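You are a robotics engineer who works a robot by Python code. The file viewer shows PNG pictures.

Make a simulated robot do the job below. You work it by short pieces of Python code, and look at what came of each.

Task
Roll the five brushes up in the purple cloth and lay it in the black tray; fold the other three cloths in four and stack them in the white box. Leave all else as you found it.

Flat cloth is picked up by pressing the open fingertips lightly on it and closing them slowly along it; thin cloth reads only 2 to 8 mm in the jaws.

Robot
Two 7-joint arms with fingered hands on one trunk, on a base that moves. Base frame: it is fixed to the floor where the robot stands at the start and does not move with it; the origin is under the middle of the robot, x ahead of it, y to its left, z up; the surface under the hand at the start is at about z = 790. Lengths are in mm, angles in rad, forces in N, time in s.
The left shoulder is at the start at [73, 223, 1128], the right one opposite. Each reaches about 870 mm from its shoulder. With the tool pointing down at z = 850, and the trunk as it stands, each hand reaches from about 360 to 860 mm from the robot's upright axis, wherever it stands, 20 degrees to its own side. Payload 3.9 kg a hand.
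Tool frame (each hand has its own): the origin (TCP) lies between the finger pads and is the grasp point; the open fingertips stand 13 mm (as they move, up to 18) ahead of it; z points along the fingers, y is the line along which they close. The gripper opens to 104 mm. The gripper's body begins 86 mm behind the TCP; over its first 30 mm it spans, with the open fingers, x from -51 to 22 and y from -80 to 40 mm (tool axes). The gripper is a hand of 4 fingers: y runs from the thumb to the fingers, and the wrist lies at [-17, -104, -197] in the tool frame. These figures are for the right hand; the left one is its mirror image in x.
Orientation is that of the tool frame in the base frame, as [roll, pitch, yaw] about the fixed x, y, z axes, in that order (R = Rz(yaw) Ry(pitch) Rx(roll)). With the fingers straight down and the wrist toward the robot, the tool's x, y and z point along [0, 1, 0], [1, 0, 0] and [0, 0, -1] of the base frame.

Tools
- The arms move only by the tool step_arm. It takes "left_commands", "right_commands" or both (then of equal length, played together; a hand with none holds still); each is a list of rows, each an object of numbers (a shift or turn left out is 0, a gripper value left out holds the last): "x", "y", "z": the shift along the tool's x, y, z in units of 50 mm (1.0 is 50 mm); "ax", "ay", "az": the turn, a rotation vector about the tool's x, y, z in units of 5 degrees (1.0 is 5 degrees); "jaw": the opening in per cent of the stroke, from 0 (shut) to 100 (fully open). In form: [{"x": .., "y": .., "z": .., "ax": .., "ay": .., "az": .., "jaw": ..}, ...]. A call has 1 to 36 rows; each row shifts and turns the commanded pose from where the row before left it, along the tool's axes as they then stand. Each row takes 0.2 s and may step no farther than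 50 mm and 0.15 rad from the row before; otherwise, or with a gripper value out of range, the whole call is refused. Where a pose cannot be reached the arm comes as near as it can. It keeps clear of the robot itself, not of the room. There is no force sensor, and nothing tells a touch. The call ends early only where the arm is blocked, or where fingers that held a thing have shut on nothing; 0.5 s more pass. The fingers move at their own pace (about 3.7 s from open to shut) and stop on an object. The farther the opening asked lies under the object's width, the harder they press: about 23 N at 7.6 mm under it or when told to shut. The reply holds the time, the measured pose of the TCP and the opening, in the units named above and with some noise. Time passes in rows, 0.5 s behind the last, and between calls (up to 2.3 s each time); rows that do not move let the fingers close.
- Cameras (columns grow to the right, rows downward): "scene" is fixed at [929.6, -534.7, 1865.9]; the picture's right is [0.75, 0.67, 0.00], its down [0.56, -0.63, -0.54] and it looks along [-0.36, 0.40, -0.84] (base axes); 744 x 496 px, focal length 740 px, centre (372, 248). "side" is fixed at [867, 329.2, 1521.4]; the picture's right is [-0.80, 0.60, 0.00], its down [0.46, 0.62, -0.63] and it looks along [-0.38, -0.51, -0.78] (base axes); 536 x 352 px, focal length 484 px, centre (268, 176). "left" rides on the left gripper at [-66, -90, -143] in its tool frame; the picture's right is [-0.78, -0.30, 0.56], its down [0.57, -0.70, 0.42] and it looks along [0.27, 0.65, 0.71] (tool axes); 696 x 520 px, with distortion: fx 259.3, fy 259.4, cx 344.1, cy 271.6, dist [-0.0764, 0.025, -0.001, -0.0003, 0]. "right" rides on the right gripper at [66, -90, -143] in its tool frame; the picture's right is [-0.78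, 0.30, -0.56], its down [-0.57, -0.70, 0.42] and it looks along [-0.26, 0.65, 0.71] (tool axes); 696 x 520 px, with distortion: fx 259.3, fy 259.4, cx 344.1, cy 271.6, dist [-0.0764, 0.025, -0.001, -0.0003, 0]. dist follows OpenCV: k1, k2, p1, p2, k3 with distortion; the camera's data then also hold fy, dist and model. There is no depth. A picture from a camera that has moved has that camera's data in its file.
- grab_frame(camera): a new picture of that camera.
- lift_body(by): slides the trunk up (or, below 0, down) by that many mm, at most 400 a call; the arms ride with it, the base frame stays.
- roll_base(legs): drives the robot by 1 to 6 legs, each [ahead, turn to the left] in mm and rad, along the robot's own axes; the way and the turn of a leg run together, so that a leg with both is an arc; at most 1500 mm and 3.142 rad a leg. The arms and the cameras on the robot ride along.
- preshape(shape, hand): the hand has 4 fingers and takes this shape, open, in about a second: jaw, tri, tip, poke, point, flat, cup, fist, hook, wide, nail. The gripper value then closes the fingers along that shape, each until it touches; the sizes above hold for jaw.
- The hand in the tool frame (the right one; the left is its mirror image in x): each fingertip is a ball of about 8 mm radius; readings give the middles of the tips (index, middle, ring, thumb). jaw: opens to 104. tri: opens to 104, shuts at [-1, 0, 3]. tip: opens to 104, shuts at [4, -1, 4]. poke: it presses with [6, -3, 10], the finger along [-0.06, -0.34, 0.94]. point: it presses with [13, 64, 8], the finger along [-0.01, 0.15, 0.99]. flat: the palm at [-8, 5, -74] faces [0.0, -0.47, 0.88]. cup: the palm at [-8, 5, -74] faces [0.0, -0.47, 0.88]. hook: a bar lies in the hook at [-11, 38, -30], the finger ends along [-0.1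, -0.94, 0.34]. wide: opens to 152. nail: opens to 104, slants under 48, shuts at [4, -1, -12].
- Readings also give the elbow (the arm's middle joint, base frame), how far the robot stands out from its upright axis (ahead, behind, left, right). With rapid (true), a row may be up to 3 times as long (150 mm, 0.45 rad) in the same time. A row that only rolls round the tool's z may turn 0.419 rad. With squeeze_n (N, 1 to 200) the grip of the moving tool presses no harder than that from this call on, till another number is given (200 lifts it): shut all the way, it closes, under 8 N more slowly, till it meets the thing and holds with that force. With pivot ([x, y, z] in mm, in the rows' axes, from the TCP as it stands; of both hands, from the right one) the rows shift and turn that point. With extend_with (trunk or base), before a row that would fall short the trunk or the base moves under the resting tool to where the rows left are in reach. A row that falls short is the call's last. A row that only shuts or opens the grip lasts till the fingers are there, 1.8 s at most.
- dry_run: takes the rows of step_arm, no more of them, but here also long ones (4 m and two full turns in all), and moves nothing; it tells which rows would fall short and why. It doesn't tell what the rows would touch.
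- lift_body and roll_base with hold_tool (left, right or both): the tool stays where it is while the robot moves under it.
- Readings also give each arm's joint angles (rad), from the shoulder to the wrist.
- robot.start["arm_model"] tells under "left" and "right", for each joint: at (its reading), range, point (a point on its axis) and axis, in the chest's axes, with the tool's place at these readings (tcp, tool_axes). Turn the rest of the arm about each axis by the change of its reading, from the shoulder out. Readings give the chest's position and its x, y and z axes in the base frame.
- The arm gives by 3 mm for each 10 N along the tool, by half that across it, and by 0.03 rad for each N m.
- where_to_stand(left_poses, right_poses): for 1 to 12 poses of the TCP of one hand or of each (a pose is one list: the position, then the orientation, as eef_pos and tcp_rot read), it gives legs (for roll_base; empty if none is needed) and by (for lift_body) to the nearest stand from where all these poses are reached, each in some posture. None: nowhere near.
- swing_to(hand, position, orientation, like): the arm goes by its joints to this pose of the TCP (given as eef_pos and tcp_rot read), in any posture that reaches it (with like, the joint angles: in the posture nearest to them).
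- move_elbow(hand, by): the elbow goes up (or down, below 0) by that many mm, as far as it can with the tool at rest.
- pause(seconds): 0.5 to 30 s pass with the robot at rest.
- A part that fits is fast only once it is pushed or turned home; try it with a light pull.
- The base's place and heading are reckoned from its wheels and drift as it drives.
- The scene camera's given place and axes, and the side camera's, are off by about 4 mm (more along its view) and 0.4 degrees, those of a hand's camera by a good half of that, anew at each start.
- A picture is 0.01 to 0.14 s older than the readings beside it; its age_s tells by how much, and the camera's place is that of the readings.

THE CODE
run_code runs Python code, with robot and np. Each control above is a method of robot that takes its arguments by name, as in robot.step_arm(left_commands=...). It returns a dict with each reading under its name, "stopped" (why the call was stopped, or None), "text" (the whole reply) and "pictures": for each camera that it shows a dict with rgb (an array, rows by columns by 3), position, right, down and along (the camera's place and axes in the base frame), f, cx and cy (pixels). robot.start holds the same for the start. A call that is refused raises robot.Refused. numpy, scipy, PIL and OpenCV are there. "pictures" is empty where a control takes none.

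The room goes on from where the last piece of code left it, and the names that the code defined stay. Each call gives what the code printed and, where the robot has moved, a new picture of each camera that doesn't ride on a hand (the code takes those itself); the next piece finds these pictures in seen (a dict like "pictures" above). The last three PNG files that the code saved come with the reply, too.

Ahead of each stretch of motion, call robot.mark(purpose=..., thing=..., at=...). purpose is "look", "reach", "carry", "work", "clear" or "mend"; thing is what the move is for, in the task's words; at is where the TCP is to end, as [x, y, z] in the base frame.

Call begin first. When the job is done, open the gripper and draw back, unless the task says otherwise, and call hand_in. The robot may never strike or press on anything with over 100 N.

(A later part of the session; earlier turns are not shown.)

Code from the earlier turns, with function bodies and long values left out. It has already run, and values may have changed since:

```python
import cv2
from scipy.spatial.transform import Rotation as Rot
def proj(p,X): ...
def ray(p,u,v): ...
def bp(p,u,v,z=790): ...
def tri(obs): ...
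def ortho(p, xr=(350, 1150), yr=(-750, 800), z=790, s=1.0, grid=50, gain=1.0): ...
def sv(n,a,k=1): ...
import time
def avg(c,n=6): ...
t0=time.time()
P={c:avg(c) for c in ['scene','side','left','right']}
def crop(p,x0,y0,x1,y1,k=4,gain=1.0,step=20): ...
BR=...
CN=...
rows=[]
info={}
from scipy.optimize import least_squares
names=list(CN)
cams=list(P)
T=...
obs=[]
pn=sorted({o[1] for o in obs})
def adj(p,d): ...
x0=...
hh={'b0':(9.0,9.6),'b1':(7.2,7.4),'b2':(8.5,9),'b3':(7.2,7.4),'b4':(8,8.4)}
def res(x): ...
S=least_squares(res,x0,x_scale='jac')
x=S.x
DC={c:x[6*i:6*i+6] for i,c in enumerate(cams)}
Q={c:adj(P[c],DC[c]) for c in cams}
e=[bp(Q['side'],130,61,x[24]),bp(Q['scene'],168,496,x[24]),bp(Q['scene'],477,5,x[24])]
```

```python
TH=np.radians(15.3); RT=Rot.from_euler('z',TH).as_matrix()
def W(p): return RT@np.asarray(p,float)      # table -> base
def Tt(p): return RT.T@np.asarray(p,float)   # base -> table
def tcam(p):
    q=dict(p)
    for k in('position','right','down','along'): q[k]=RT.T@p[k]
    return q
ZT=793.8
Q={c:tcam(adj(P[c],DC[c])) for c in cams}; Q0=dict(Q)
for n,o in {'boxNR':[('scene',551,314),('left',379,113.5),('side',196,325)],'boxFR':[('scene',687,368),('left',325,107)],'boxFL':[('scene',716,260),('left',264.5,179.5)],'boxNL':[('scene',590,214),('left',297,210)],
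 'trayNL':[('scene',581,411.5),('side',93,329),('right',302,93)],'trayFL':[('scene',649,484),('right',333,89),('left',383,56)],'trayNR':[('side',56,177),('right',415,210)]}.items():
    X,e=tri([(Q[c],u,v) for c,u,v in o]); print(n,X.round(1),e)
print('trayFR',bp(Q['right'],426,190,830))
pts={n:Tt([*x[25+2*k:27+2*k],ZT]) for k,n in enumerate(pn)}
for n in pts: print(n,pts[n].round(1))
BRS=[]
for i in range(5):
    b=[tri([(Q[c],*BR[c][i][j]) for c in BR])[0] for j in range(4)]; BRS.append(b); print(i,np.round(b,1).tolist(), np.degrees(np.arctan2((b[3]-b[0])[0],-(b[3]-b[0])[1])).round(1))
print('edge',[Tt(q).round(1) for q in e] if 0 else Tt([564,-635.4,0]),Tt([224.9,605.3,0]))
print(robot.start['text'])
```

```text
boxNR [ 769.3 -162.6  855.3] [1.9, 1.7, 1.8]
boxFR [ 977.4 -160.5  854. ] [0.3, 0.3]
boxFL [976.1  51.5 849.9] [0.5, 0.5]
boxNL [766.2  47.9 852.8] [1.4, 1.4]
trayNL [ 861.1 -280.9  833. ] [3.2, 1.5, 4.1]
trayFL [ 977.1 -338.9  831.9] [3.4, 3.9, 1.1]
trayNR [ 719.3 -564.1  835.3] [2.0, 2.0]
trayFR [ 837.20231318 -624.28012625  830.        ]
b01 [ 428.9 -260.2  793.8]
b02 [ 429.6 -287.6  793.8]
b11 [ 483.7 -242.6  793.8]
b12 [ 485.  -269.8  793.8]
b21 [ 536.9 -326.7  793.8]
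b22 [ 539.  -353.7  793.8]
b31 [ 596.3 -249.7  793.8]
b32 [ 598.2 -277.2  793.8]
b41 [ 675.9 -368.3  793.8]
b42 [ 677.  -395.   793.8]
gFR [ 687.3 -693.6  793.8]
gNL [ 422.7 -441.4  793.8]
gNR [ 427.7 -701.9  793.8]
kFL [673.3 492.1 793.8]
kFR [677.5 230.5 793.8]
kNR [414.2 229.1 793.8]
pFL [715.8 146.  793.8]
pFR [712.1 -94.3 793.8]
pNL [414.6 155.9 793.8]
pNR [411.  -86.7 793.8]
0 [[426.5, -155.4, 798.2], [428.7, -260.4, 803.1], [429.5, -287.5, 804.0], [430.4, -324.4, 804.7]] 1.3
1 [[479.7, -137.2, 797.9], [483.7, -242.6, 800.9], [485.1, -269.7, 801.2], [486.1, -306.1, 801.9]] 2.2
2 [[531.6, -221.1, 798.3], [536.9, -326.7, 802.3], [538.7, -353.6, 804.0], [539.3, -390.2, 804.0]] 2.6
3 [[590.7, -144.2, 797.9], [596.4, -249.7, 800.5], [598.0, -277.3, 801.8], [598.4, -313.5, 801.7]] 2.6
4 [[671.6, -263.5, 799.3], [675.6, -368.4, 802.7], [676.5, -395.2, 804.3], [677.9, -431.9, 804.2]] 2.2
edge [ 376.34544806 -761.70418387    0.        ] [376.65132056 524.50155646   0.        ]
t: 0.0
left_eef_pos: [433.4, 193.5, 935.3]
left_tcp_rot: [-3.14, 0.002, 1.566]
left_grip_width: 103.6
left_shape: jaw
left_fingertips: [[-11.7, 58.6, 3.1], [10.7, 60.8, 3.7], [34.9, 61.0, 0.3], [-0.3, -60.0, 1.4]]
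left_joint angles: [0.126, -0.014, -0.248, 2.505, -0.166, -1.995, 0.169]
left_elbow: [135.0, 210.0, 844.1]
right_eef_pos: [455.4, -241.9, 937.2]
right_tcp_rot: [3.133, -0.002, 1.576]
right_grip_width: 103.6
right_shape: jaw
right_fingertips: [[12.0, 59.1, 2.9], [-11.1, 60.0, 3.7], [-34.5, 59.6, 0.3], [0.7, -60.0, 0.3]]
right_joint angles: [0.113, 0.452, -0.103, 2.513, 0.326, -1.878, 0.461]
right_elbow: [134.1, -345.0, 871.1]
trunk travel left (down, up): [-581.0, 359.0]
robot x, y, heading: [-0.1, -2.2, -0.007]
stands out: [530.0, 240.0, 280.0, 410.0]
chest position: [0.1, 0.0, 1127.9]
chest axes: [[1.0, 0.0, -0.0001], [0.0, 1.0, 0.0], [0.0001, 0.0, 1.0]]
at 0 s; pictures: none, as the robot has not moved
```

```python
AM=robot.start['arm_model']
def fk(h,q):
    m=AM[h]; R=np.eye(3); t=np.zeros(3); pts=[];ax=[]
    for i in range(7):
        a=np.array(m['axis'][i]); a=a/np.linalg.norm(a); p=np.array(m['point'][i])
        pts.append(R@p+t); ax.append(R@a)
        Ri=Rot.from_rotvec(a*(q[i]-m['at'][i])).as_matrix()
        t=R@(p-Ri@p)+t; R=R@Ri
    return R@np.array(m['tcp'])+t, R@np.array(m['tool_axes']).T, np.array(pts), np.array(ax)
def ik(h,p,R,q0=None,it=60):
    m=AM[h]; lo,hi=np.array(m['range']).T; lo=lo+0.02; hi=hi-0.02
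    q=np.clip(np.array(m['at'] if q0 is None else q0,float),lo,hi)
    for k in range(it):
        x,Rx,pts,ax=fk(h,q); e=np.r_[(p-x)/200,Rot.from_matrix(R@Rx.T).as_rotvec()]
        if np.linalg.norm(e)<1e-3: break
        J=np.vstack([np.cross(ax,x-pts).T/200,ax.T]); free=np.ones(7,bool)
        for _ in range(3):
            Jf=J*free; dq=Jf.T@np.linalg.solve(Jf@Jf.T+0.002*np.eye(6),e)
            bad=((q<=lo+1e-6)&(dq<0))|((q>=hi-1e-6)&(dq>0))
            if not bad.any(): break
            free&=~bad
        dq*=min(1,0.4/np.abs(dq).max()) if np.abs(dq).max()>0 else 1
        q=np.clip(q+dq,lo,hi)
    return q,np.linalg.norm(e)
R0=np.array([[0,1,0],[1,0,0],[0,0,-1.]])
def ori(yaw=0,tilt=0,lean=0):
    # yaw about vertical (deg, left +); tilt>0: fingers point ahead (wrist lower, toward robot); lean about heading axis
    return Rot.from_euler('z',yaw,degrees=True).as_matrix()@Rot.from_euler('y',-tilt,degrees=True).as_matrix()@Rot.from_euler('x',lean,degrees=True).as_matrix()@R0
for lift in (0,120,220):
    for yaw,tilt in ((0,0),(45,0),(90,0),(0,25)):
        print('lift',lift,'yaw',yaw,'tilt',tilt)
        for y in (100,-100,-300):
            s=''
            for xx in range(250,901,50):
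                q,e=ik('right',np.array([xx,y,806-1128-lift]),ori(yaw,tilt),it=40); s+=' ok ' if e<0.005 else ' -- '
            print('%5d'%y,s)
print('     ',''.join('%4d'%i for i in range(250,901,50)))
```

```text
lift 0 yaw 0 tilt 0
  100  ok  ok  ok  ok  ok  ok  ok  ok  ok  ok  --  --  --  -- 
 -100  --  --  ok  ok  ok  ok  ok  ok  ok  ok  ok  ok  --  -- 
 -300  --  --  --  ok  ok  ok  ok  ok  ok  ok  ok  ok  --  -- 
lift 0 yaw 45 tilt 0
  100  ok  ok  ok  ok  ok  ok  ok  ok  ok  ok  --  --  --  -- 
 -100  --  --  ok  ok  ok  ok  ok  ok  ok  ok  ok  --  --  -- 
 -300  --  --  ok  ok  ok  ok  ok  ok  ok  ok  ok  --  --  -- 
lift 0 yaw 90 tilt 0
  100  ok  ok  ok  ok  ok  ok  ok  ok  ok  --  --  --  --  -- 
 -100  --  --  ok  ok  ok  ok  ok  ok  ok  ok  --  --  --  -- 
 -300  ok  ok  ok  ok  ok  ok  ok  ok  ok  --  --  --  --  -- 
lift 0 yaw 0 tilt 25
  100  ok  ok  ok  ok  ok  ok  ok  ok  ok  ok  ok  --  --  -- 
 -100  ok  ok  ok  ok  ok  ok  ok  ok  ok  ok  ok  ok  ok  -- 
 -300  ok  --  ok  ok  ok  ok  ok  ok  ok  ok  ok  ok  ok  -- 
lift 120 yaw 0 tilt 0
  100  ok  ok  ok  ok  ok  ok  ok  ok  ok  ok  --  --  --  -- 
 -100  ok  ok  ok  ok  ok  ok  ok  ok  ok  ok  ok  --  --  -- 
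 -300  ok  ok  ok  ok  ok  ok  ok  ok  ok  ok  ok  --  --  -- 
lift 120 yaw 45 tilt 0
  100  ok  ok  ok  ok  ok  ok  ok  ok  ok  --  --  --  --  -- 
 -100  ok  ok  ok  ok  ok  ok  ok  ok  ok  ok  --  --  --  -- 
 -300  ok  ok  ok  ok  ok  ok  ok  ok  ok  ok  --  --  --  -- 
lift 120 yaw 90 tilt 0
  100  ok  ok  ok  ok  ok  ok  ok  ok  --  --  --  --  --  -- 
 -100  ok  ok  ok  ok  ok  ok  ok  ok  ok  --  --  --  --  -- 
 -300  ok  ok  ok  ok  ok  ok  ok  ok  --  --  --  --  --  -- 
lift 120 yaw 0 tilt 25
  100  ok  ok  ok  ok  ok  ok  ok  ok  ok  ok  --  --  --  -- 
 -100  ok  ok  ok  ok  ok  ok  ok  ok  ok  ok  ok  ok  --  -- 
 -300  ok  ok  ok  ok  ok  ok  ok  ok  ok  ok  ok  ok  --  -- 
lift 220 yaw 0 tilt 0
  100  ok  ok  ok  ok  ok  ok  ok  ok  --  --  --  --  --  -- 
 -100  ok  ok  ok  ok  ok  ok  ok  ok  ok  ok  --  --  --  -- 
 -300  ok  ok  ok  ok  ok  ok  ok  ok  ok  ok  --  --  --  -- 
lift 220 yaw 45 tilt 0
  100  ok  ok  ok  ok  ok  ok  ok  ok  --  --  --  --  --  -- 
 -100  ok  ok  ok  ok  ok  ok  ok  ok  ok  --  --  --  --  -- 
 -300  ok  ok  ok  ok  ok  ok  ok  ok  ok  --  --  --  --  -- 
lift 220 yaw 90 tilt 0
  100  ok  ok  ok  ok  ok  ok  ok  --  --  --  --  --  --  -- 
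 -100  ok  ok  ok  ok  ok  ok  ok  ok  --  --  --  --  --  -- 
 -300  ok  ok  ok  ok  ok  ok  ok  --  --  --  --  --  --  -- 
lift 220 yaw 0 tilt 25
  100  ok  ok  ok  ok  ok  ok  ok  ok  --  --  --  --  --  -- 
 -100  ok  ok  --  --  --  ok  ok  ok  ok  ok  --  --  --  -- 
 -300  ok  ok  ok  ok  ok  ok  ok  ok  ok  ok  --  --  --  -- 
       250 300 350 400 450 500 550 600 650 700 750 800 850 900
at 0 s; pictures: none, as the robot has not moved
```

```python
r=robot.dry_run(right_commands=[{'x':1.0},{'z':1.0}])
print(r)
r=robot.dry_run(right_commands=[{'y':12.0}])
print(r)
```

```text
{'stopped': None, 'text': 'every row is in reach\nright fingertips at the last pose, as now bent (base frame): [[514.0, -179.0, 885.0], [516.0, -202.0, 884.0], [515.0, -226.0, 888.0], [395.0, -192.0, 886.0]]', 'every row is in reach': '', 'right fingertips at the last pose, as now bent (base frame)': [[514.0, -179.0, 885.0], [516.0, -202.0, 884.0], [515.0, -226.0, 888.0], [395.0, -192.0, 886.0]], 'pictures': {}}
{'stopped': None, 'text': 'right hand would fall short: row 1 (row 1: the arm is stretched; short by 219.0 mm and 0.0 rad; no clear posture reaches the last pose from here; it does with the base 300.0 mm ahead and 0.0 to the left; with extend_with the robot looks for a place from which the rows are in reach)\nright fingertips at the last pose, as now bent (base frame): [[1114.0, -226.0, 940.0], [1115.0, -249.0, 939.0], [1114.0, -273.0, 943.0], [995.0, -239.0, 941.0]]', 'right hand would fall short': 'row 1 (row 1: the arm is stretched; short by 219.0 mm and 0.0 rad; no clear posture reaches the last pose from here; it does with the base 300.0 mm ahead and 0.0 to the left; with extend_with the robot looks for a place from which the rows are in reach)', 'right fingertips at the last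 pose, as now bent (base frame)': [[1114.0, -226.0, 940.0], [1115.0, -249.0, 939.0], [1114.0, -273.0, 943.0], [995.0, -239.0, 941.0]], 'pictures': {}}
at 0 s; pictures: scene, side
```

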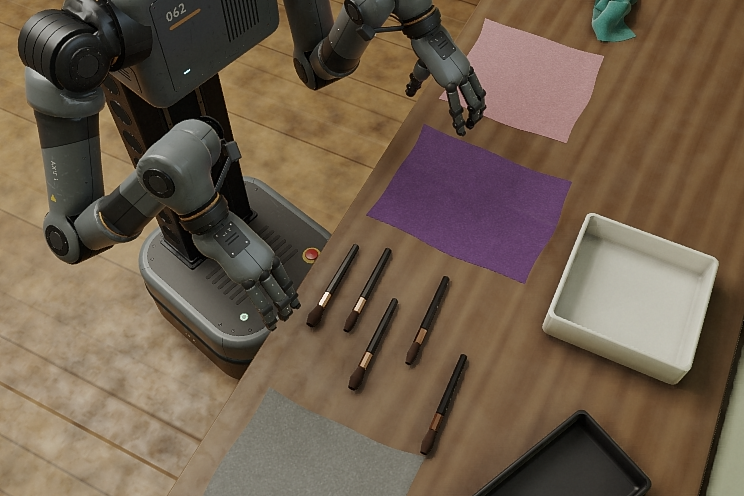

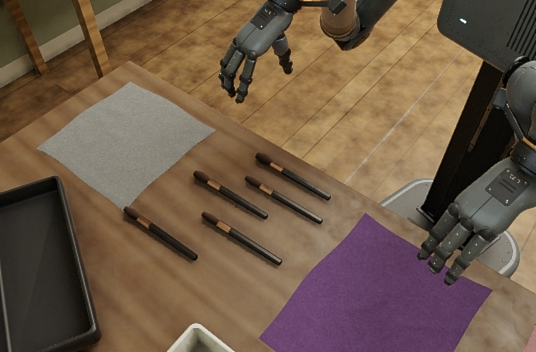

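```python
LAST={}
def upd(r):
    for k,v in r.items():
        if k not in('pictures',): LAST[k]=v
    return r
def meas(h,r=None):
    r=r or LAST
    return Tt(r[h+'_eef_pos']), RT.T@Rot.from_euler('xyz',r[h+'_tcp_rot']).as_matrix()
def mark(p,t,at): robot.mark(purpose=p,thing=t,at=[float(a) for a in W(at).round(0)])
def base(r=None):
    b=(r or LAST)['robot x, y, heading']; p=Tt([b[0],b[1],0]); return np.array([p[0],p[1],b[2]-TH])
def st(hs=('left','right')):
    for h in hs:
        p,R=meas(h); print(h,p.round(1),'rot',np.degrees(Rot.from_matrix(R@R0.T).as_euler('xyz')).round(1),'w',LAST[h+'_grip_width'],LAST[h+'_shape'],'q',np.round(LAST[h+'_joint angles'],2))
    print('t',LAST['t'],'base',base().round(3),'chest z',LAST['chest position'][2],'stopped',LAST['stopped'])
upd(robot.start)
t0=time.time()
mark('reach','the five brushes',[550,-255,937])
r=upd(robot.lift_body(by=130,hold_tool='both')); st(); print(time.time()-t0)
r=upd(robot.roll_base(legs=[[95,0.274]])); st(); print(time.time()-t0)
print(r['text'])
```

```text
left [469.   71.8 934.8] rot [ -0.1   0.1 -15.5] w 103.6 jaw q [-0.26  0.03 -0.33  2.37 -0.19 -1.49  0.19]
right [ 375.2 -353.4  936.6] rot [  0.1  -0.5 -15.1] w 103.6 jaw q [-0.19  0.4  -0.24  2.36  0.12 -1.44  0.4 ]
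t 2.7 base [-0.677 -2.096 -0.274] chest z 1257.3 stopped None
0.8692238330841064
left [524.9 189.8 934.6] rot [-0.2  0.1  0.9] w 103.6 jaw q [-0.26  0.03 -0.33  2.37 -0.18 -1.49  0.19]
right [ 555.8 -244.6  936.5] rot [ 0.1 -0.4  1.3] w 103.6 jaw q [-0.19  0.4  -0.24  2.36  0.12 -1.44  0.4 ]
t 4.4 base [ 9.8457e+01 -1.2628e+01  1.7000e-02] chest z 1257.4 stopped None
1.3782691955566406
t: 4.4
left_eef_pos: [456.2, 321.6, 934.6]
left_tcp_rot: [-3.14, 0.003, 1.854]
left_grip_width: 103.6
left_shape: jaw
left_fingertips: [[-11.7, 58.6, 3.1], [10.7, 60.8, 3.7], [34.9, 61.0, 0.3], [-0.3, -60.0, 1.4]]
left_joint angles: [-0.257, 0.026, -0.332, 2.37, -0.185, -1.494, 0.188]
left_elbow: [54.2, 230.2, 971.1]
right_eef_pos: [600.7, -89.3, 936.5]
right_tcp_rot: [3.135, -0.002, 1.861]
right_grip_width: 103.6
right_shape: jaw
right_fingertips: [[12.0, 59.1, 2.9], [-11.1, 60.0, 3.7], [-34.8, 60.8, -0.4], [0.7, -60.0, 0.3]]
right_joint angles: [-0.188, 0.401, -0.236, 2.358, 0.12, -1.44, 0.398]
right_elbow: [226.0, -291.8, 989.0]
trunk travel left (down, up): [-710.0, 230.0]
robot x, y, heading: [98.3, 13.8, 0.284]
stands out: [530.0, 240.0, 280.0, 400.0]
chest position: [95.6, 13.9, 1257.4]
chest axes: [[0.9593, 0.2823, -0.0013], [-0.2823, 0.9593, -0.0004], [0.0011, 0.0008, 1.0]]
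at 4 s; pictures: scene, side
```

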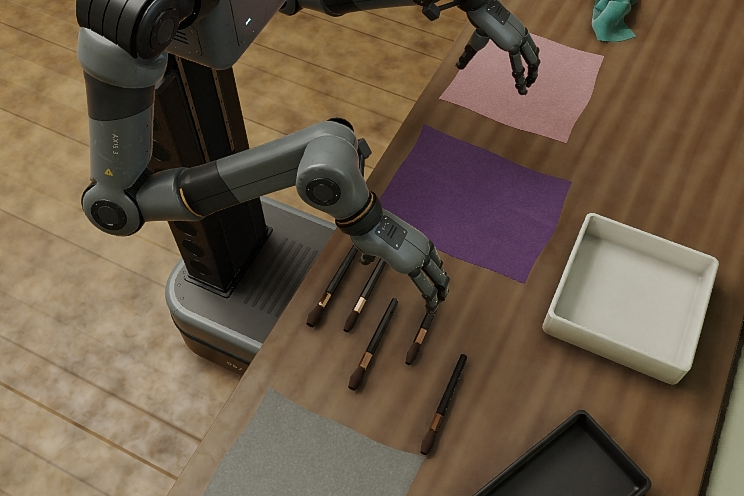

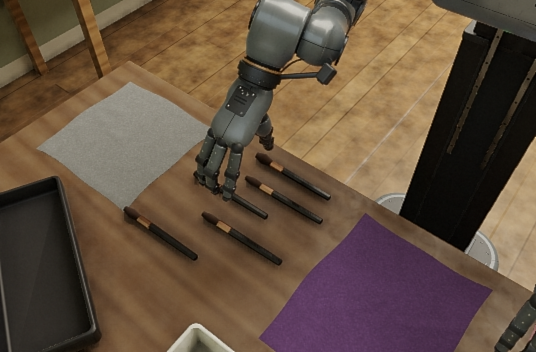

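```python
mark('reach','the five brushes',[555,-245,937])
r=upd(robot.preshape(shape='nail',hand='right')); st(); print(r['right_fingertips'])
def cam(c,n=3):
    p=avg(c,n)
    if c in('scene','side'): p=adj(p,DC[c])
    return tcam(p)
def draw(im,pts,xr,yr,s,col=(0,255,0)):
    for q in pts: cv2.drawMarker(im,(int(round((yr[1]-q[1])*s)),int(round((xr[1]-q[0])*s))),col,cv2.MARKER_CROSS,9,1)
    return im
cr=cam('right'); cl=cam('left')
sv('a',cr['rgb'],1.5)
xr=(380,760);yr=(-480,200)
sv('b',draw(ortho(cr,xr,yr,801,2,gain=1.3),[q for b in BRS for q in b],xr,yr,2))
xr=(380,800);yr=(-320,320)
sv('c',draw(ortho(cl,xr,yr,ZT+1.5,2,gain=1.3),pts.values(),xr,yr,2))
```

```text
left [523.7 189.9 935.4] rot [-0.1  0.1  1. ] w 103.6 jaw q [-0.26  0.03 -0.33  2.37 -0.18 -1.49  0.19]
right [ 554.8 -244.4  937.2] rot [ 0.1 -0.5  1.4] w 98.1 nail q [-0.19  0.4  -0.24  2.36  0.12 -1.44  0.4 ]
t 5.3 base [ 9.8361e+01 -1.2601e+01  1.9000e-02] chest z 1257.5 stopped None
[[12.1, 57.9, 2.5], [-11.7, -2.9, -41.3], [-29.5, -7.5, -51.6], [0.7, -60.0, 0.3]]
at 5 s; pictures: scene, side, a.png, b.png, c.png
```

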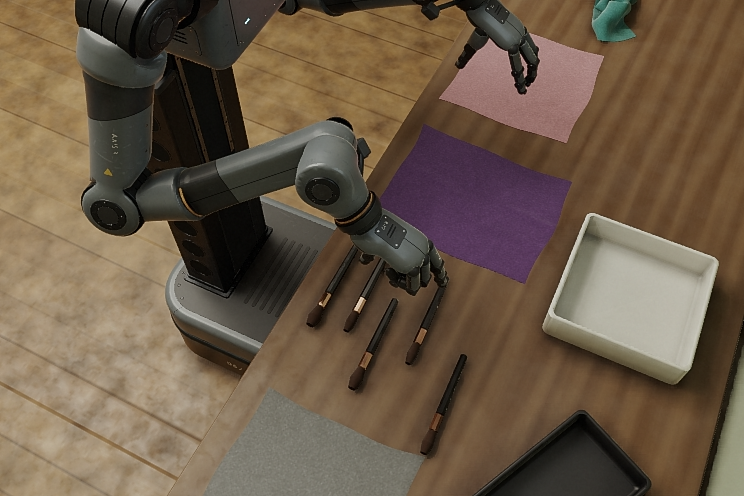

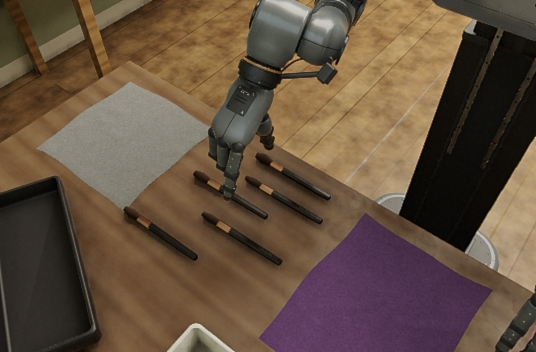

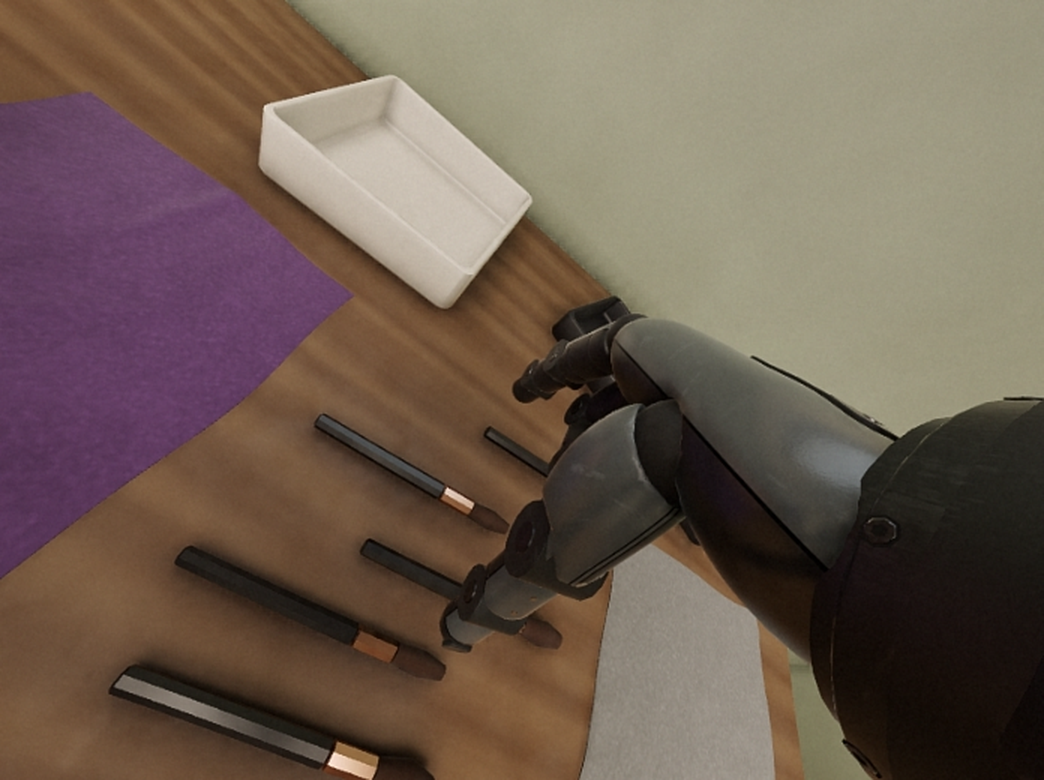

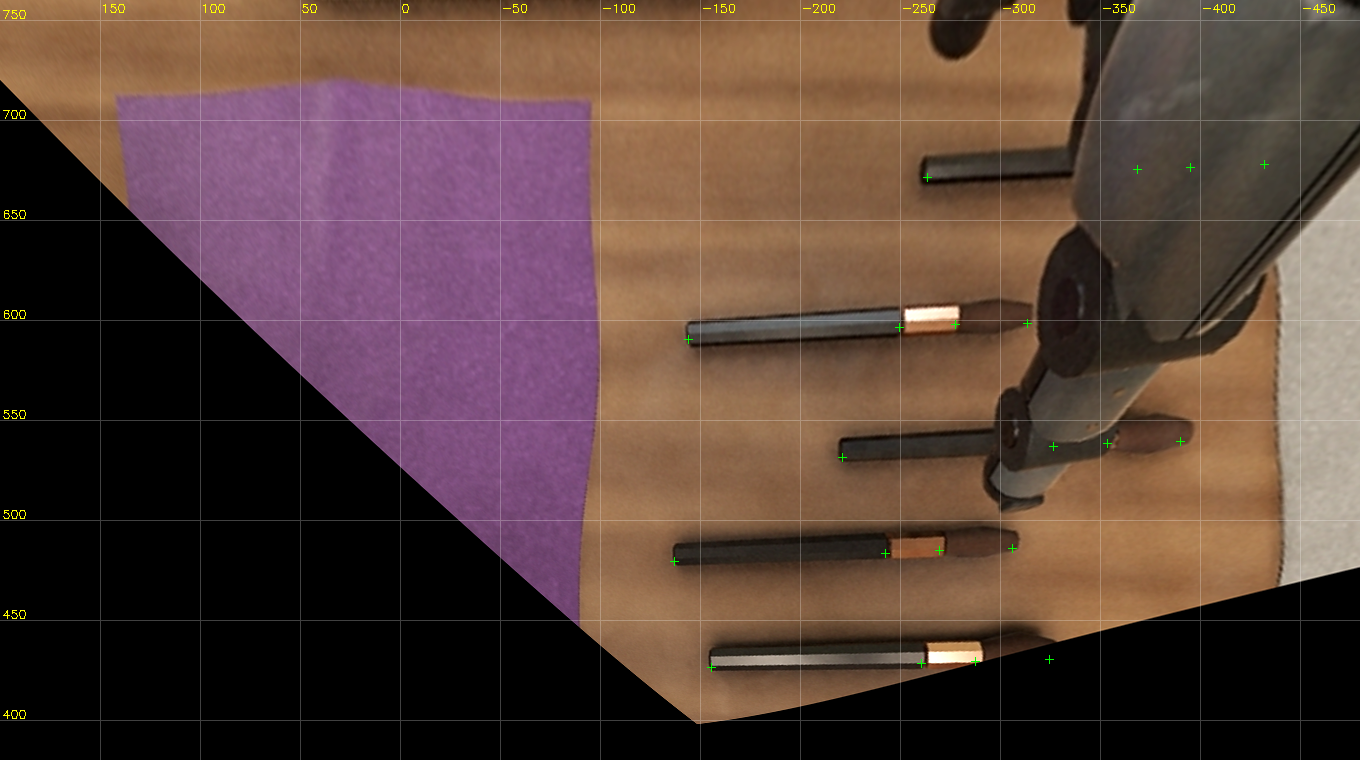

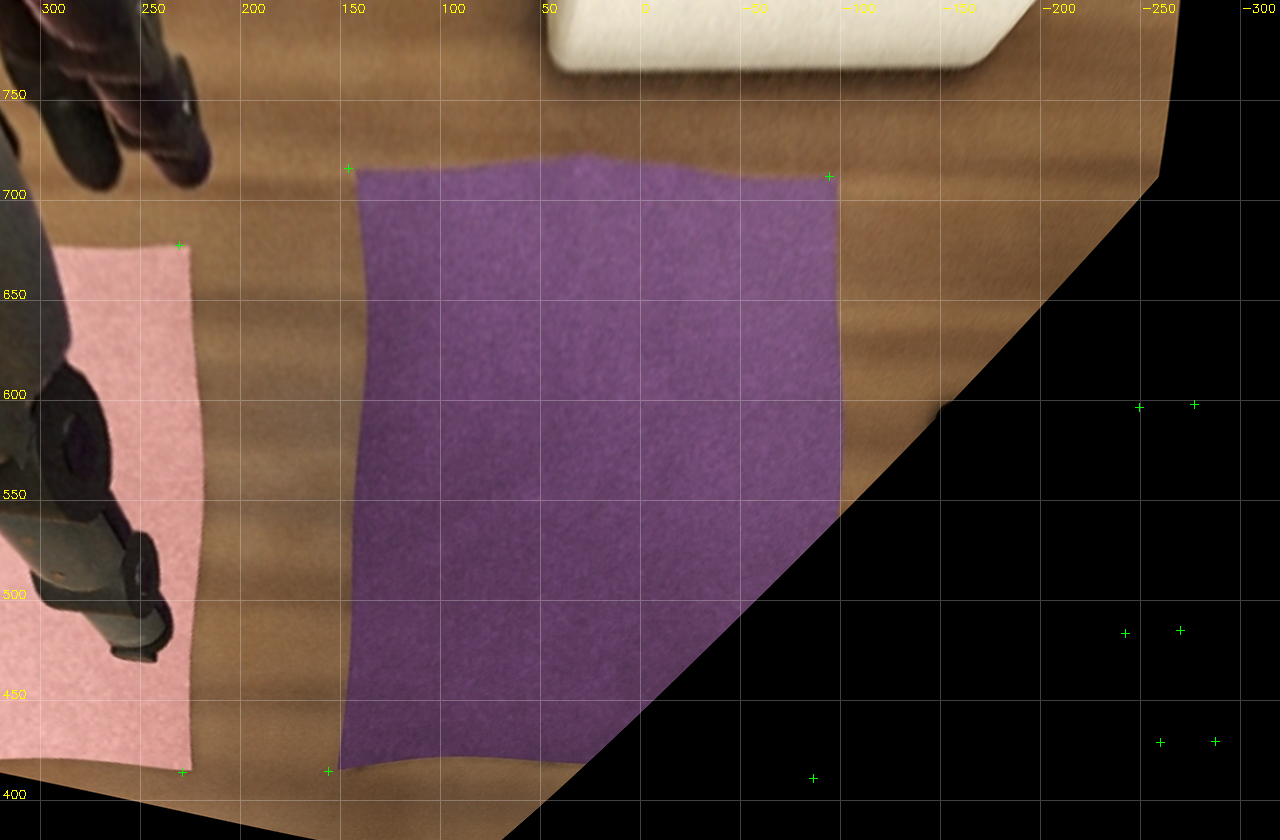

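```python
CMD={}; JAW={'left':100.,'right':100.}
def sync(h):
    # commanded pose as dry_run reckons it (moves nothing)
    key=h+' fingertips at the last pose, as now bent (base frame)'
    f=lambda row: np.array(robot.dry_run(**{h+'_commands':[row]})[key]).mean(0)
    c=f({'x':0.0}); R=np.stack([f({'x':30.})-c,f({'y':30.})-c],1)/1500
    R=np.c_[R,np.cross(R[:,0],R[:,1])]; U,_,V=np.linalg.svd(R); R=U@V
    p=c-R@np.mean(LAST[h+'_fingertips'],0)
    return Tt(p),RT.T@R
def plan(W_,v=40,w=0.13,acc=0.3,blend=30):
    # W_: {hand:[wp,...]} wp: dict(p,R,jaw,v,r); shared timing
    hs=list(W_); n=len(W_[hs[0]]); K={}; J={}; Rs={}
    for h in hs:
        p,R=CMD[h]; Rs[h]=R; k=[np.r_[p,0,0,0]]; j=[]; jj=JAW[h]
        for q in W_[h]:
            p=np.array(q.get('p',p),float); R=q.get('R',R); jj=q.get('jaw',jj)
            k.append(np.r_[p,Rot.from_matrix(R@Rs[h].T).as_rotvec()]); j.append(jj)
        K[h]=np.array(k); J[h]=j
    A=np.hstack([K[h] for h in hs]); w0=W_[hs[0]]
    L=[max(max(np.linalg.norm((K[h][i+1]-K[h][i])[:3]),250*np.linalg.norm((K[h][i+1]-K[h][i])[3:])) for h in hs)+1e-6 for i in range(n)]
    S=[];seg=[]
    for i in range(n):
        a=0 if i==0 else min(0.5,w0[i-1].get('r',blend)/L[i]); b=0 if i==n-1 else min(0.5,w0[i].get('r',blend)/L[i])
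        for t in np.linspace(a,1-b,60): S.append(A[i]+(A[i+1]-A[i])*t); seg.append(i)
        if i<n-1:
            a2=min(0.5,w0[i].get('r',blend)/L[i+1]); P0_=A[i]+(A[i+1]-A[i])*(1-b); P2=A[i+1]+(A[i+2]-A[i+1])*a2
            for t in np.linspace(0,1,40)[1:-1]: S.append((1-t)**2*P0_+2*t*(1-t)*A[i+1]+t*t*P2); seg.append(i if t<.5 else i+1)
    S=np.array(S); D=np.diff(S,axis=0)
    ds=np.max([np.maximum(np.linalg.norm(D[:,6*k:6*k+3],axis=1),np.linalg.norm(D[:,6*k+3:6*k+6],axis=1)*v/w) for k in range(len(hs))],0)+1e-9
    vl=np.array([min(v,w0[i].get('v',v)) for i in seg],float); a_=acc*v
    vl[0]=min(vl[0],4); vl[-1]=min(vl[-1],3)
    for i in range(1,len(vl)): vl[i]=min(vl[i],np.sqrt(vl[i-1]**2+2*a_*ds[i-1]))
    for i in range(len(vl)-2,-1,-1): vl[i]=min(vl[i],np.sqrt(vl[i+1]**2+2*a_*ds[i]))
    tt=np.r_[0,np.cumsum(2*ds/(vl[1:]+vl[:-1]))]; N=max(1,int(np.ceil(tt[-1]))); out={h:[] for h in hs}
    for t in np.linspace(0,tt[-1],N+1)[1:]:
        x=np.array([np.interp(t,tt,S[:,c]) for c in range(S.shape[1])]); i=seg[min(np.searchsorted(tt,t),len(seg)-1)]
        for k,h in enumerate(hs): out[h].append((x[6*k:6*k+3],Rot.from_rotvec(x[6*k+3:6*k+6]).as_matrix()@Rs[h],J[h][i]))
    return out
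def torows(h,seq):
    p,R=CMD[h]; rows=[]
    for q,Rq,j in seq:
        d=R.T@(q-p)/50; a=np.degrees(Rot.from_matrix(R.T@Rq).as_rotvec())/5
        rows.append(dict(x=float(d[0]),y=float(d[1]),z=float(d[2]),ax=float(a[0]),ay=float(a[1]),az=float(a[2]),jaw=float(j))); p,R=q,Rq
    return rows
def play(seqs,dry=False,check=True,**kw):
    n=len(next(iter(seqs.values()))); parts=int(np.ceil(n/36)); ed=np.linspace(0,n,parts+1).round().astype(int)
    for a,b in zip(ed[:-1],ed[1:]):
        args={h+'_commands':torows(h,s[a:b]) for h,s in seqs.items()}
        if check or dry:
            d=robot.dry_run(**args)
            if 'every row is in reach' not in d['text'] or dry:
                print('DRY',n,'rows:',d['text'].split('\n')[0][:600] if 'every row' in d['text'] else d['text'][:900])
                if dry: return 'every row is in reach' in d['text']
                raise RuntimeError('not in reach')
        r=upd(robot.step_arm(**args,**kw))
        for h,s in seqs.items(): CMD[h]=(np.array(s[b-1][0]),s[b-1][1]); JAW[h]=s[b-1][2]
        if r['stopped']:
            print('STOPPED',r['stopped'])
            for h in seqs: CMD[h]=sync(h)
            raise RuntimeError('stopped')
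    return r
def go(left=None,right=None,v=40,w=0.13,acc=0.3,blend=30,hold=0,dry=False,**kw):
    W_={h:q for h,q in(('left',left),('right',right)) if q}
    s=plan(W_,v,w,acc,blend)
    for h in s: s[h]+=[s[h][-1]]*hold
    return play(s,dry=dry,**kw)
def err(h):
    p,R=meas(h); return (p-CMD[h][0]).round(1),np.degrees(Rot.from_matrix(R@CMD[h][1].T).as_rotvec()).round(2)
def tips(h):
    p,R=meas(h); return np.array(LAST[h+'_fingertips'])@R.T+p
for h in('left','right'):
    CMD[h]=sync(h); print(h,CMD[h][0].round(1),err(h))
# brush grasp points (hand-camera corrected)
def bg(i,d=88):
    b=BRS[i]; a=b[3]-b[0]; a/=np.linalg.norm(a); g=b[0]+a*d+np.array([3,-1,0]); return g,np.degrees(np.arctan2(a[0],-a[1]))
g,yw=bg(3); print(g,yw)
mark('reach','the five brushes',[g[0],g[1]-4,835])
r=go(right=[dict(p=[g[0],g[1]-4,870],R=ori(yw),jaw=25),dict(p=[g[0],g[1]-4,835],v=8)],v=14,hold=2)
st(['right']); print(err('right'),r['right_fingertips'],tips('right').round(1))
cr=cam('right'); sv('a',cr['rgb'],1.5)
```

```text
left [523.5 189.4 935.2] (array([0.2, 0.6, 0.2]), array([0.04, 0.05, 0.07]))
right [ 554.8 -245.3  936.8] (array([-0.1,  0.9,  0.4]), array([ 0.01, -0.01,  0.07]))
[ 597.7231698  -233.08829262  799.8883976 ] 2.6130236586427613
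right [ 597.9 -236.4  835.2] rot [ 0.1 -0.2  2.4] w 26.2 nail q [-0.14  0.36 -0.31  2.01  0.07 -1.15  0.39]
t 8.2 base [ 9.8457e+01 -1.2628e+01  1.9000e-02] chest z 1257.5 stopped None
(array([0.2, 0.7, 0.2]), array([ 0.12, -0.2 , -0.2 ])) [[8.8, 18.5, -12.0], [-11.1, -3.6, -45.7], [-29.7, -7.2, -54.2], [1.2, -22.2, -13.3]] [[ 616.  -226.8  847.3]
 [ 594.6 -247.7  880.9]
 [ 591.8 -266.4  889.3]
 [ 575.6 -236.1  848.4]]
at 8 s; pictures: scene, side, a.png
```

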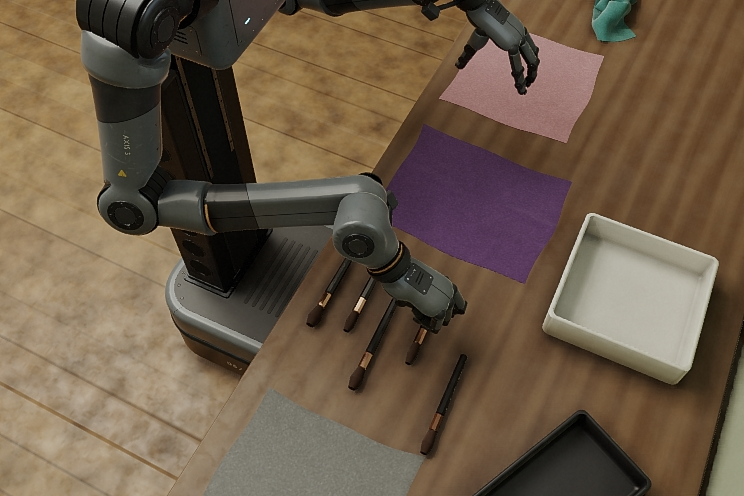

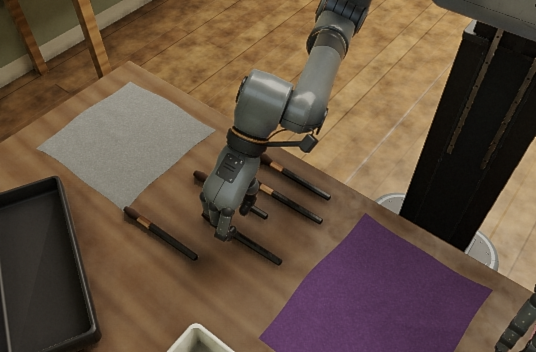

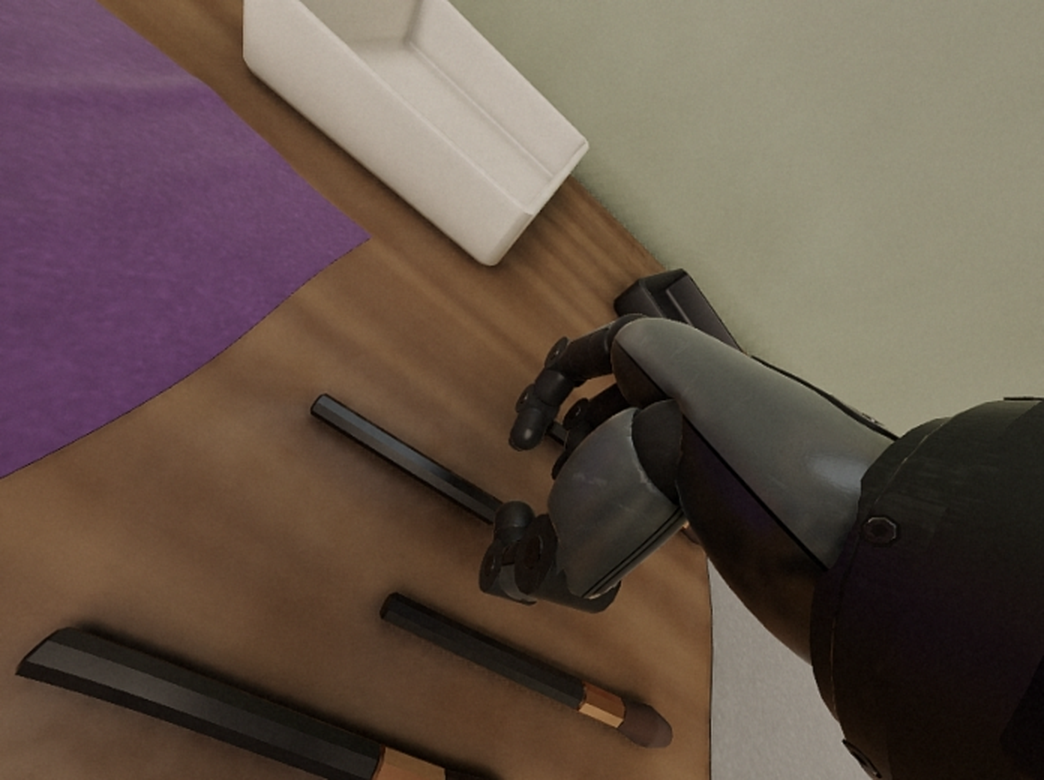

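```python
HIST=[cr]
xr=(460,700);yr=(-380,-60)
im=draw(ortho(cr,xr,yr,800,4,gain=1.6,grid=20),[q for b in BRS for q in b],xr,yr,4)
tp=tips('right'); im=draw(im,[tp[0],tp[3]],xr,yr,4,(255,0,0)); sv('a',im)
a=crop(cr,290,230,410,410,6,2.0)
for t in tp:
    uv=proj(cr,t); rr=8*cr['f']/np.linalg.norm(t-cr['position']); cv2.circle(a,(int((uv[0]-290)*6),int((uv[1]-230)*6)),int(rr*6),(0,255,0),1)
sv('b',a)
```

```text
at 8 s; pictures: a.png, b.png
```

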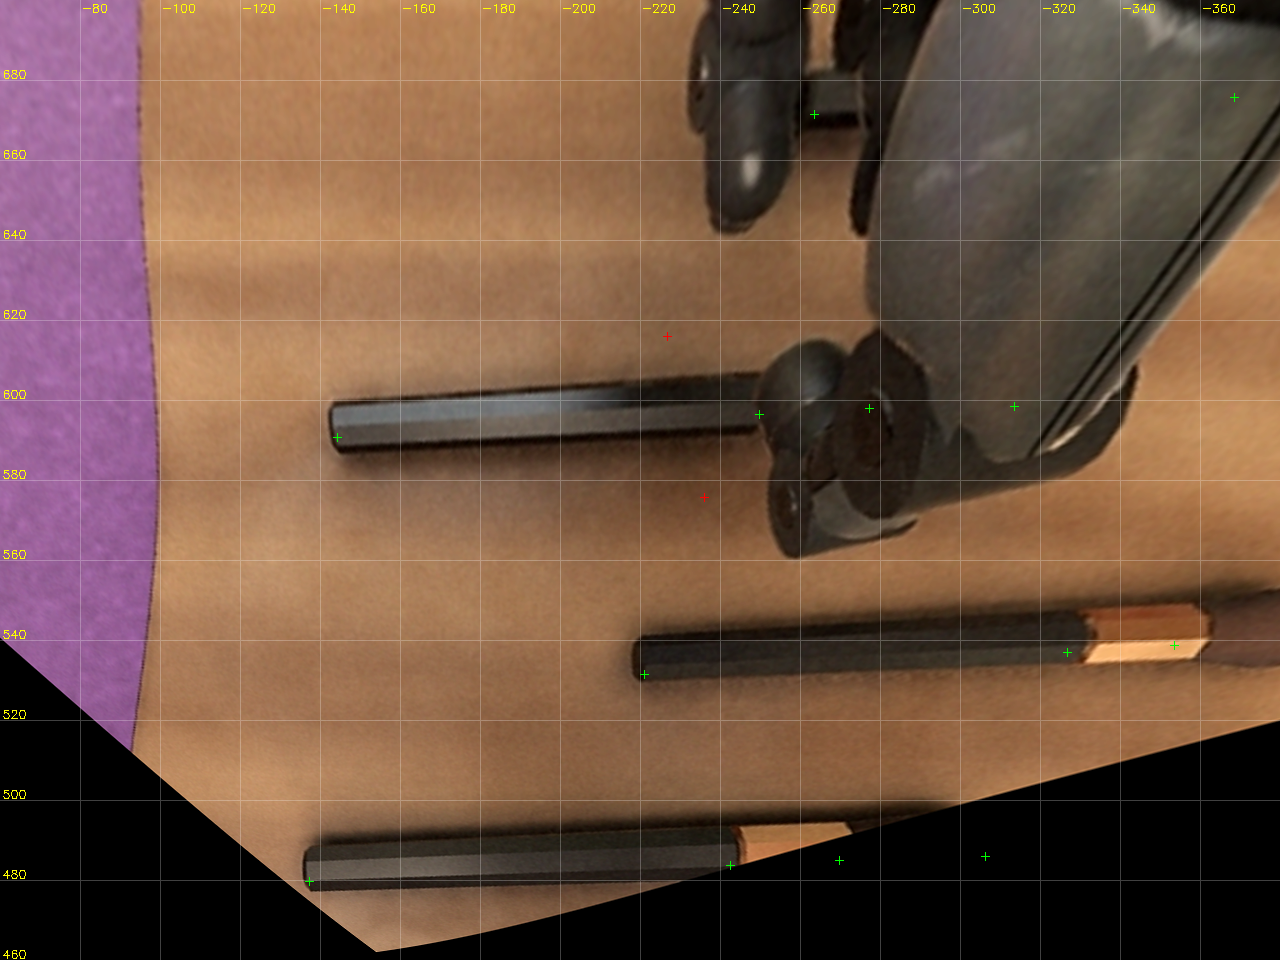

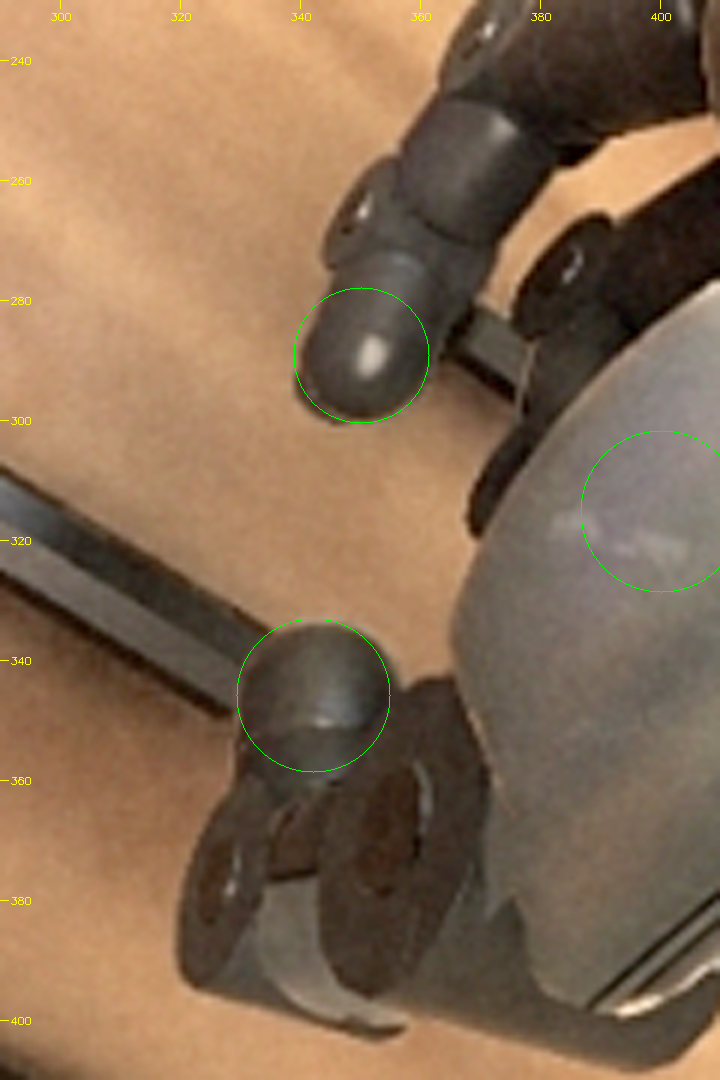

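```python
NM=np.array([5,-1.8,0])
def nailpose(u,v,z,yw):
    R=ori(yw-11); p=np.array([u,v,z],float)-R@NM; return dict(p=p,R=R)
a=nailpose(598.5,-233,790.5,2.6)
mark('reach','the five brushes',a['p'])
r=go(right=[dict(nailpose(598.5,-233,803,2.6)),dict(a,v=4)],v=14,blend=8)
st(['right']); print(err('right'),r['right_fingertips'],tips('right').round(1))
cr=cam('right'); HIST.append(cr); sv('a',crop(cr,220,200,460,440,4,2.0))
```

```text
right [ 600.  -238.1  790.9] rot [ 0.1 -0.  -8.2] w 26.2 nail q [-0.15  0.25 -0.32  1.86 -0.14 -1.08  0.57]
t 10.1 base [ 9.8457e+01 -1.2628e+01  1.9000e-02] chest z 1257.5 stopped None
(array([0.5, 0.1, 0.4]), array([ 0.11, -0.04,  0.22])) [[8.8, 18.5, -12.0], [-11.1, -3.6, -45.7], [-29.7, -7.2, -54.2], [1.2, -22.2, -13.3]] [[ 619.6 -232.   802.9]
 [ 594.9 -248.6  836.6]
 [ 588.7 -266.6  845. ]
 [ 578.2 -233.8  804.2]]
at 10 s; pictures: scene, side, a.png
```

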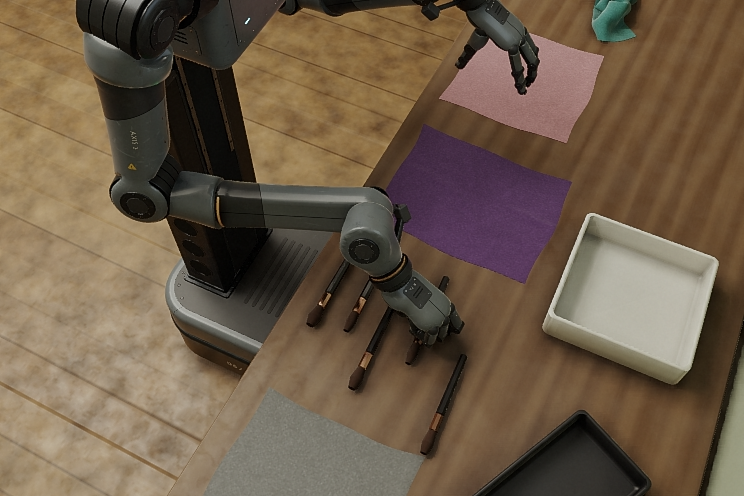

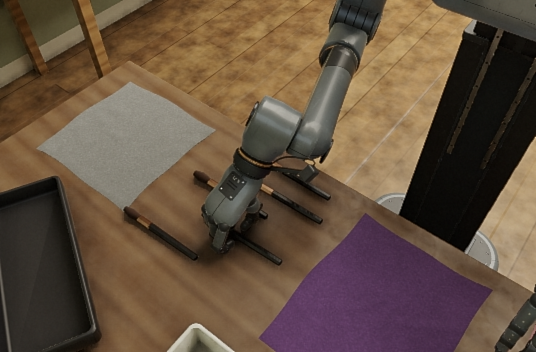

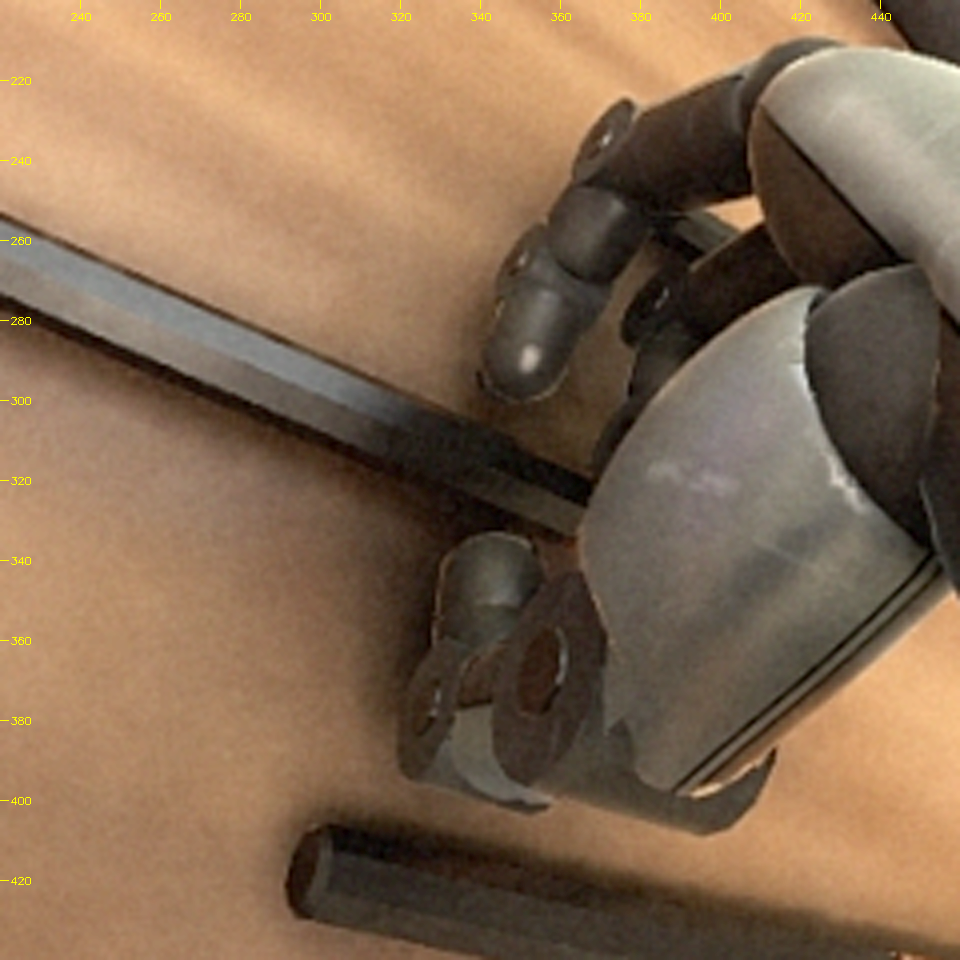

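```python
def pz(a,b,xr,yr,zs=np.arange(784,806,0.5)):
    o=[]
    for z in zs:
        A=ortho(a,xr,yr,z,2,0).astype(np.float32);B=ortho(b,xr,yr,z,2,0).astype(np.float32)
        f=lambda I:(cv2.GaussianBlur(I,(0,0),1.5)-cv2.GaussianBlur(I,(0,0),8))[10:-10,10:-10]
        A=f(A);B=f(B); o.append((A*B).sum()/np.sqrt((A*A).sum()*(B*B).sum()))
    k=int(np.argmax(o)); return zs[k],round(float(o[k]),2)
print('wood',pz(HIST[0],HIST[1],(620,720),(-220,-110)))
print('wood2',pz(HIST[0],HIST[1],(530,575),(-215,-110)))
print('cloth edge',pz(HIST[0],HIST[1],(600,740),(-130,-50)))
print('brush',pz(HIST[0],HIST[1],(575,620),(-210,-130)))
```

```text
wood (np.float64(794.0), 0.64)
wood2 (np.float64(805.5), 0.65)
cloth edge (np.float64(791.5), 0.9)
brush (np.float64(789.5), 0.92)
at 10 s; pictures: none, as the robot has not moved
```

```python
r=go(right=[dict(nailpose(598.5,-233,786.5,2.6),v=2)])
st(['right']); print(err('right'),r['right_fingertips'],tips('right').round(1))
```

```text
right [ 600.4 -238.1  788.4] rot [ 0.1 -0.2 -8.1] w 26.4 nail q [-0.15  0.25 -0.32  1.85 -0.14 -1.06  0.57]
t 10.9 base [ 9.8457e+01 -1.2628e+01  1.9000e-02] chest z 1257.5 stopped None
(array([0.8, 0.2, 1.9]), array([ 0.08, -0.22,  0.27])) [[8.8, 18.5, -12.0], [-11.1, -3.6, -45.7], [-29.7, -7.2, -54.2], [1.2, -22.2, -13.3]] [[ 619.9 -232.   800.5]
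 [ 595.1 -248.6  834.1]
 [ 588.8 -266.5  842.5]
 [ 578.5 -233.7  801.6]]
at 11 s; pictures: scene, side
```

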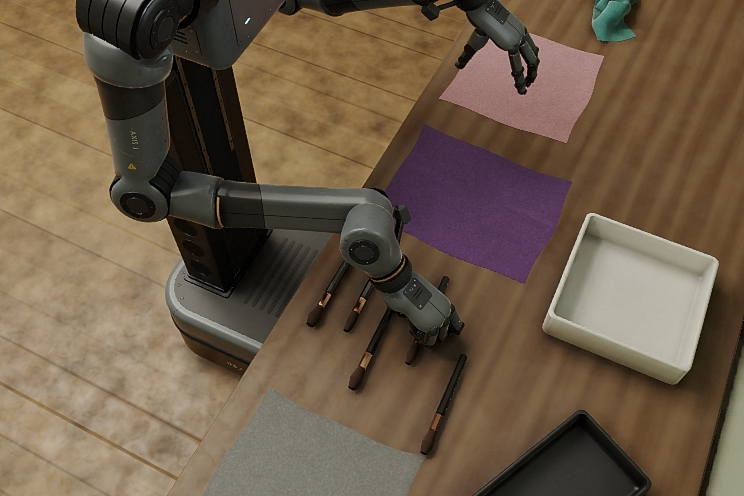

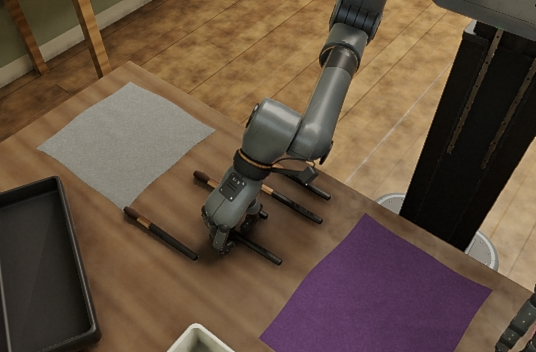

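```python
ZT=792.3
def grip(js,n=1,**kw):
    return play({h:[(CMD[h][0],CMD[h][1],j)]*n for h,j in js.items()},check=False,**kw)
r=grip({'right':0},1,squeeze_n=5); st(['right']); print(err('right'),r['right_fingertips'])
p=CMD['right'][0]
mark('carry','the five brushes',p+[0,0,45])
r=go(right=[dict(p=p+[0,0,45],v=8)]); st(['right']); print(err('right'),r['right_fingertips'])
cr=cam('right'); HIST.append(cr); sv('a',crop(cr,140,160,500,440,3,2.0))
```

```text
right [ 600.3 -238.   788.4] rot [ 0.1 -0.1 -8.2] w 8.4 nail q [-0.15  0.25 -0.32  1.85 -0.14 -1.06  0.57]
t 12.6 base [ 9.8457e+01 -1.2628e+01  1.9000e-02] chest z 1257.5 stopped None
(array([0.7, 0.2, 1.9]), array([ 0.04, -0.16,  0.22])) [[6.9, 10.0, -12.2], [-11.3, -3.5, -49.0], [-29.6, -6.7, -58.3], [0.6, -15.4, -13.5]]
right [ 599.4 -238.   831.7] rot [ 0.1 -0.  -8.2] w 7.7 nail q [-0.14  0.26 -0.31  1.97 -0.11 -1.19  0.54]
t 14.3 base [ 9.8361e+01 -1.2601e+01  1.9000e-02] chest z 1257.5 stopped None
(array([-0.1,  0.2,  0.2]), array([ 0.05, -0.04,  0.22])) [[6.9, 10.0, -12.2], [-11.3, -1.9, -55.3], [-30.2, -5.1, -62.2], [0.6, -15.4, -13.5]]
at 14 s; pictures: scene, side, a.png
```

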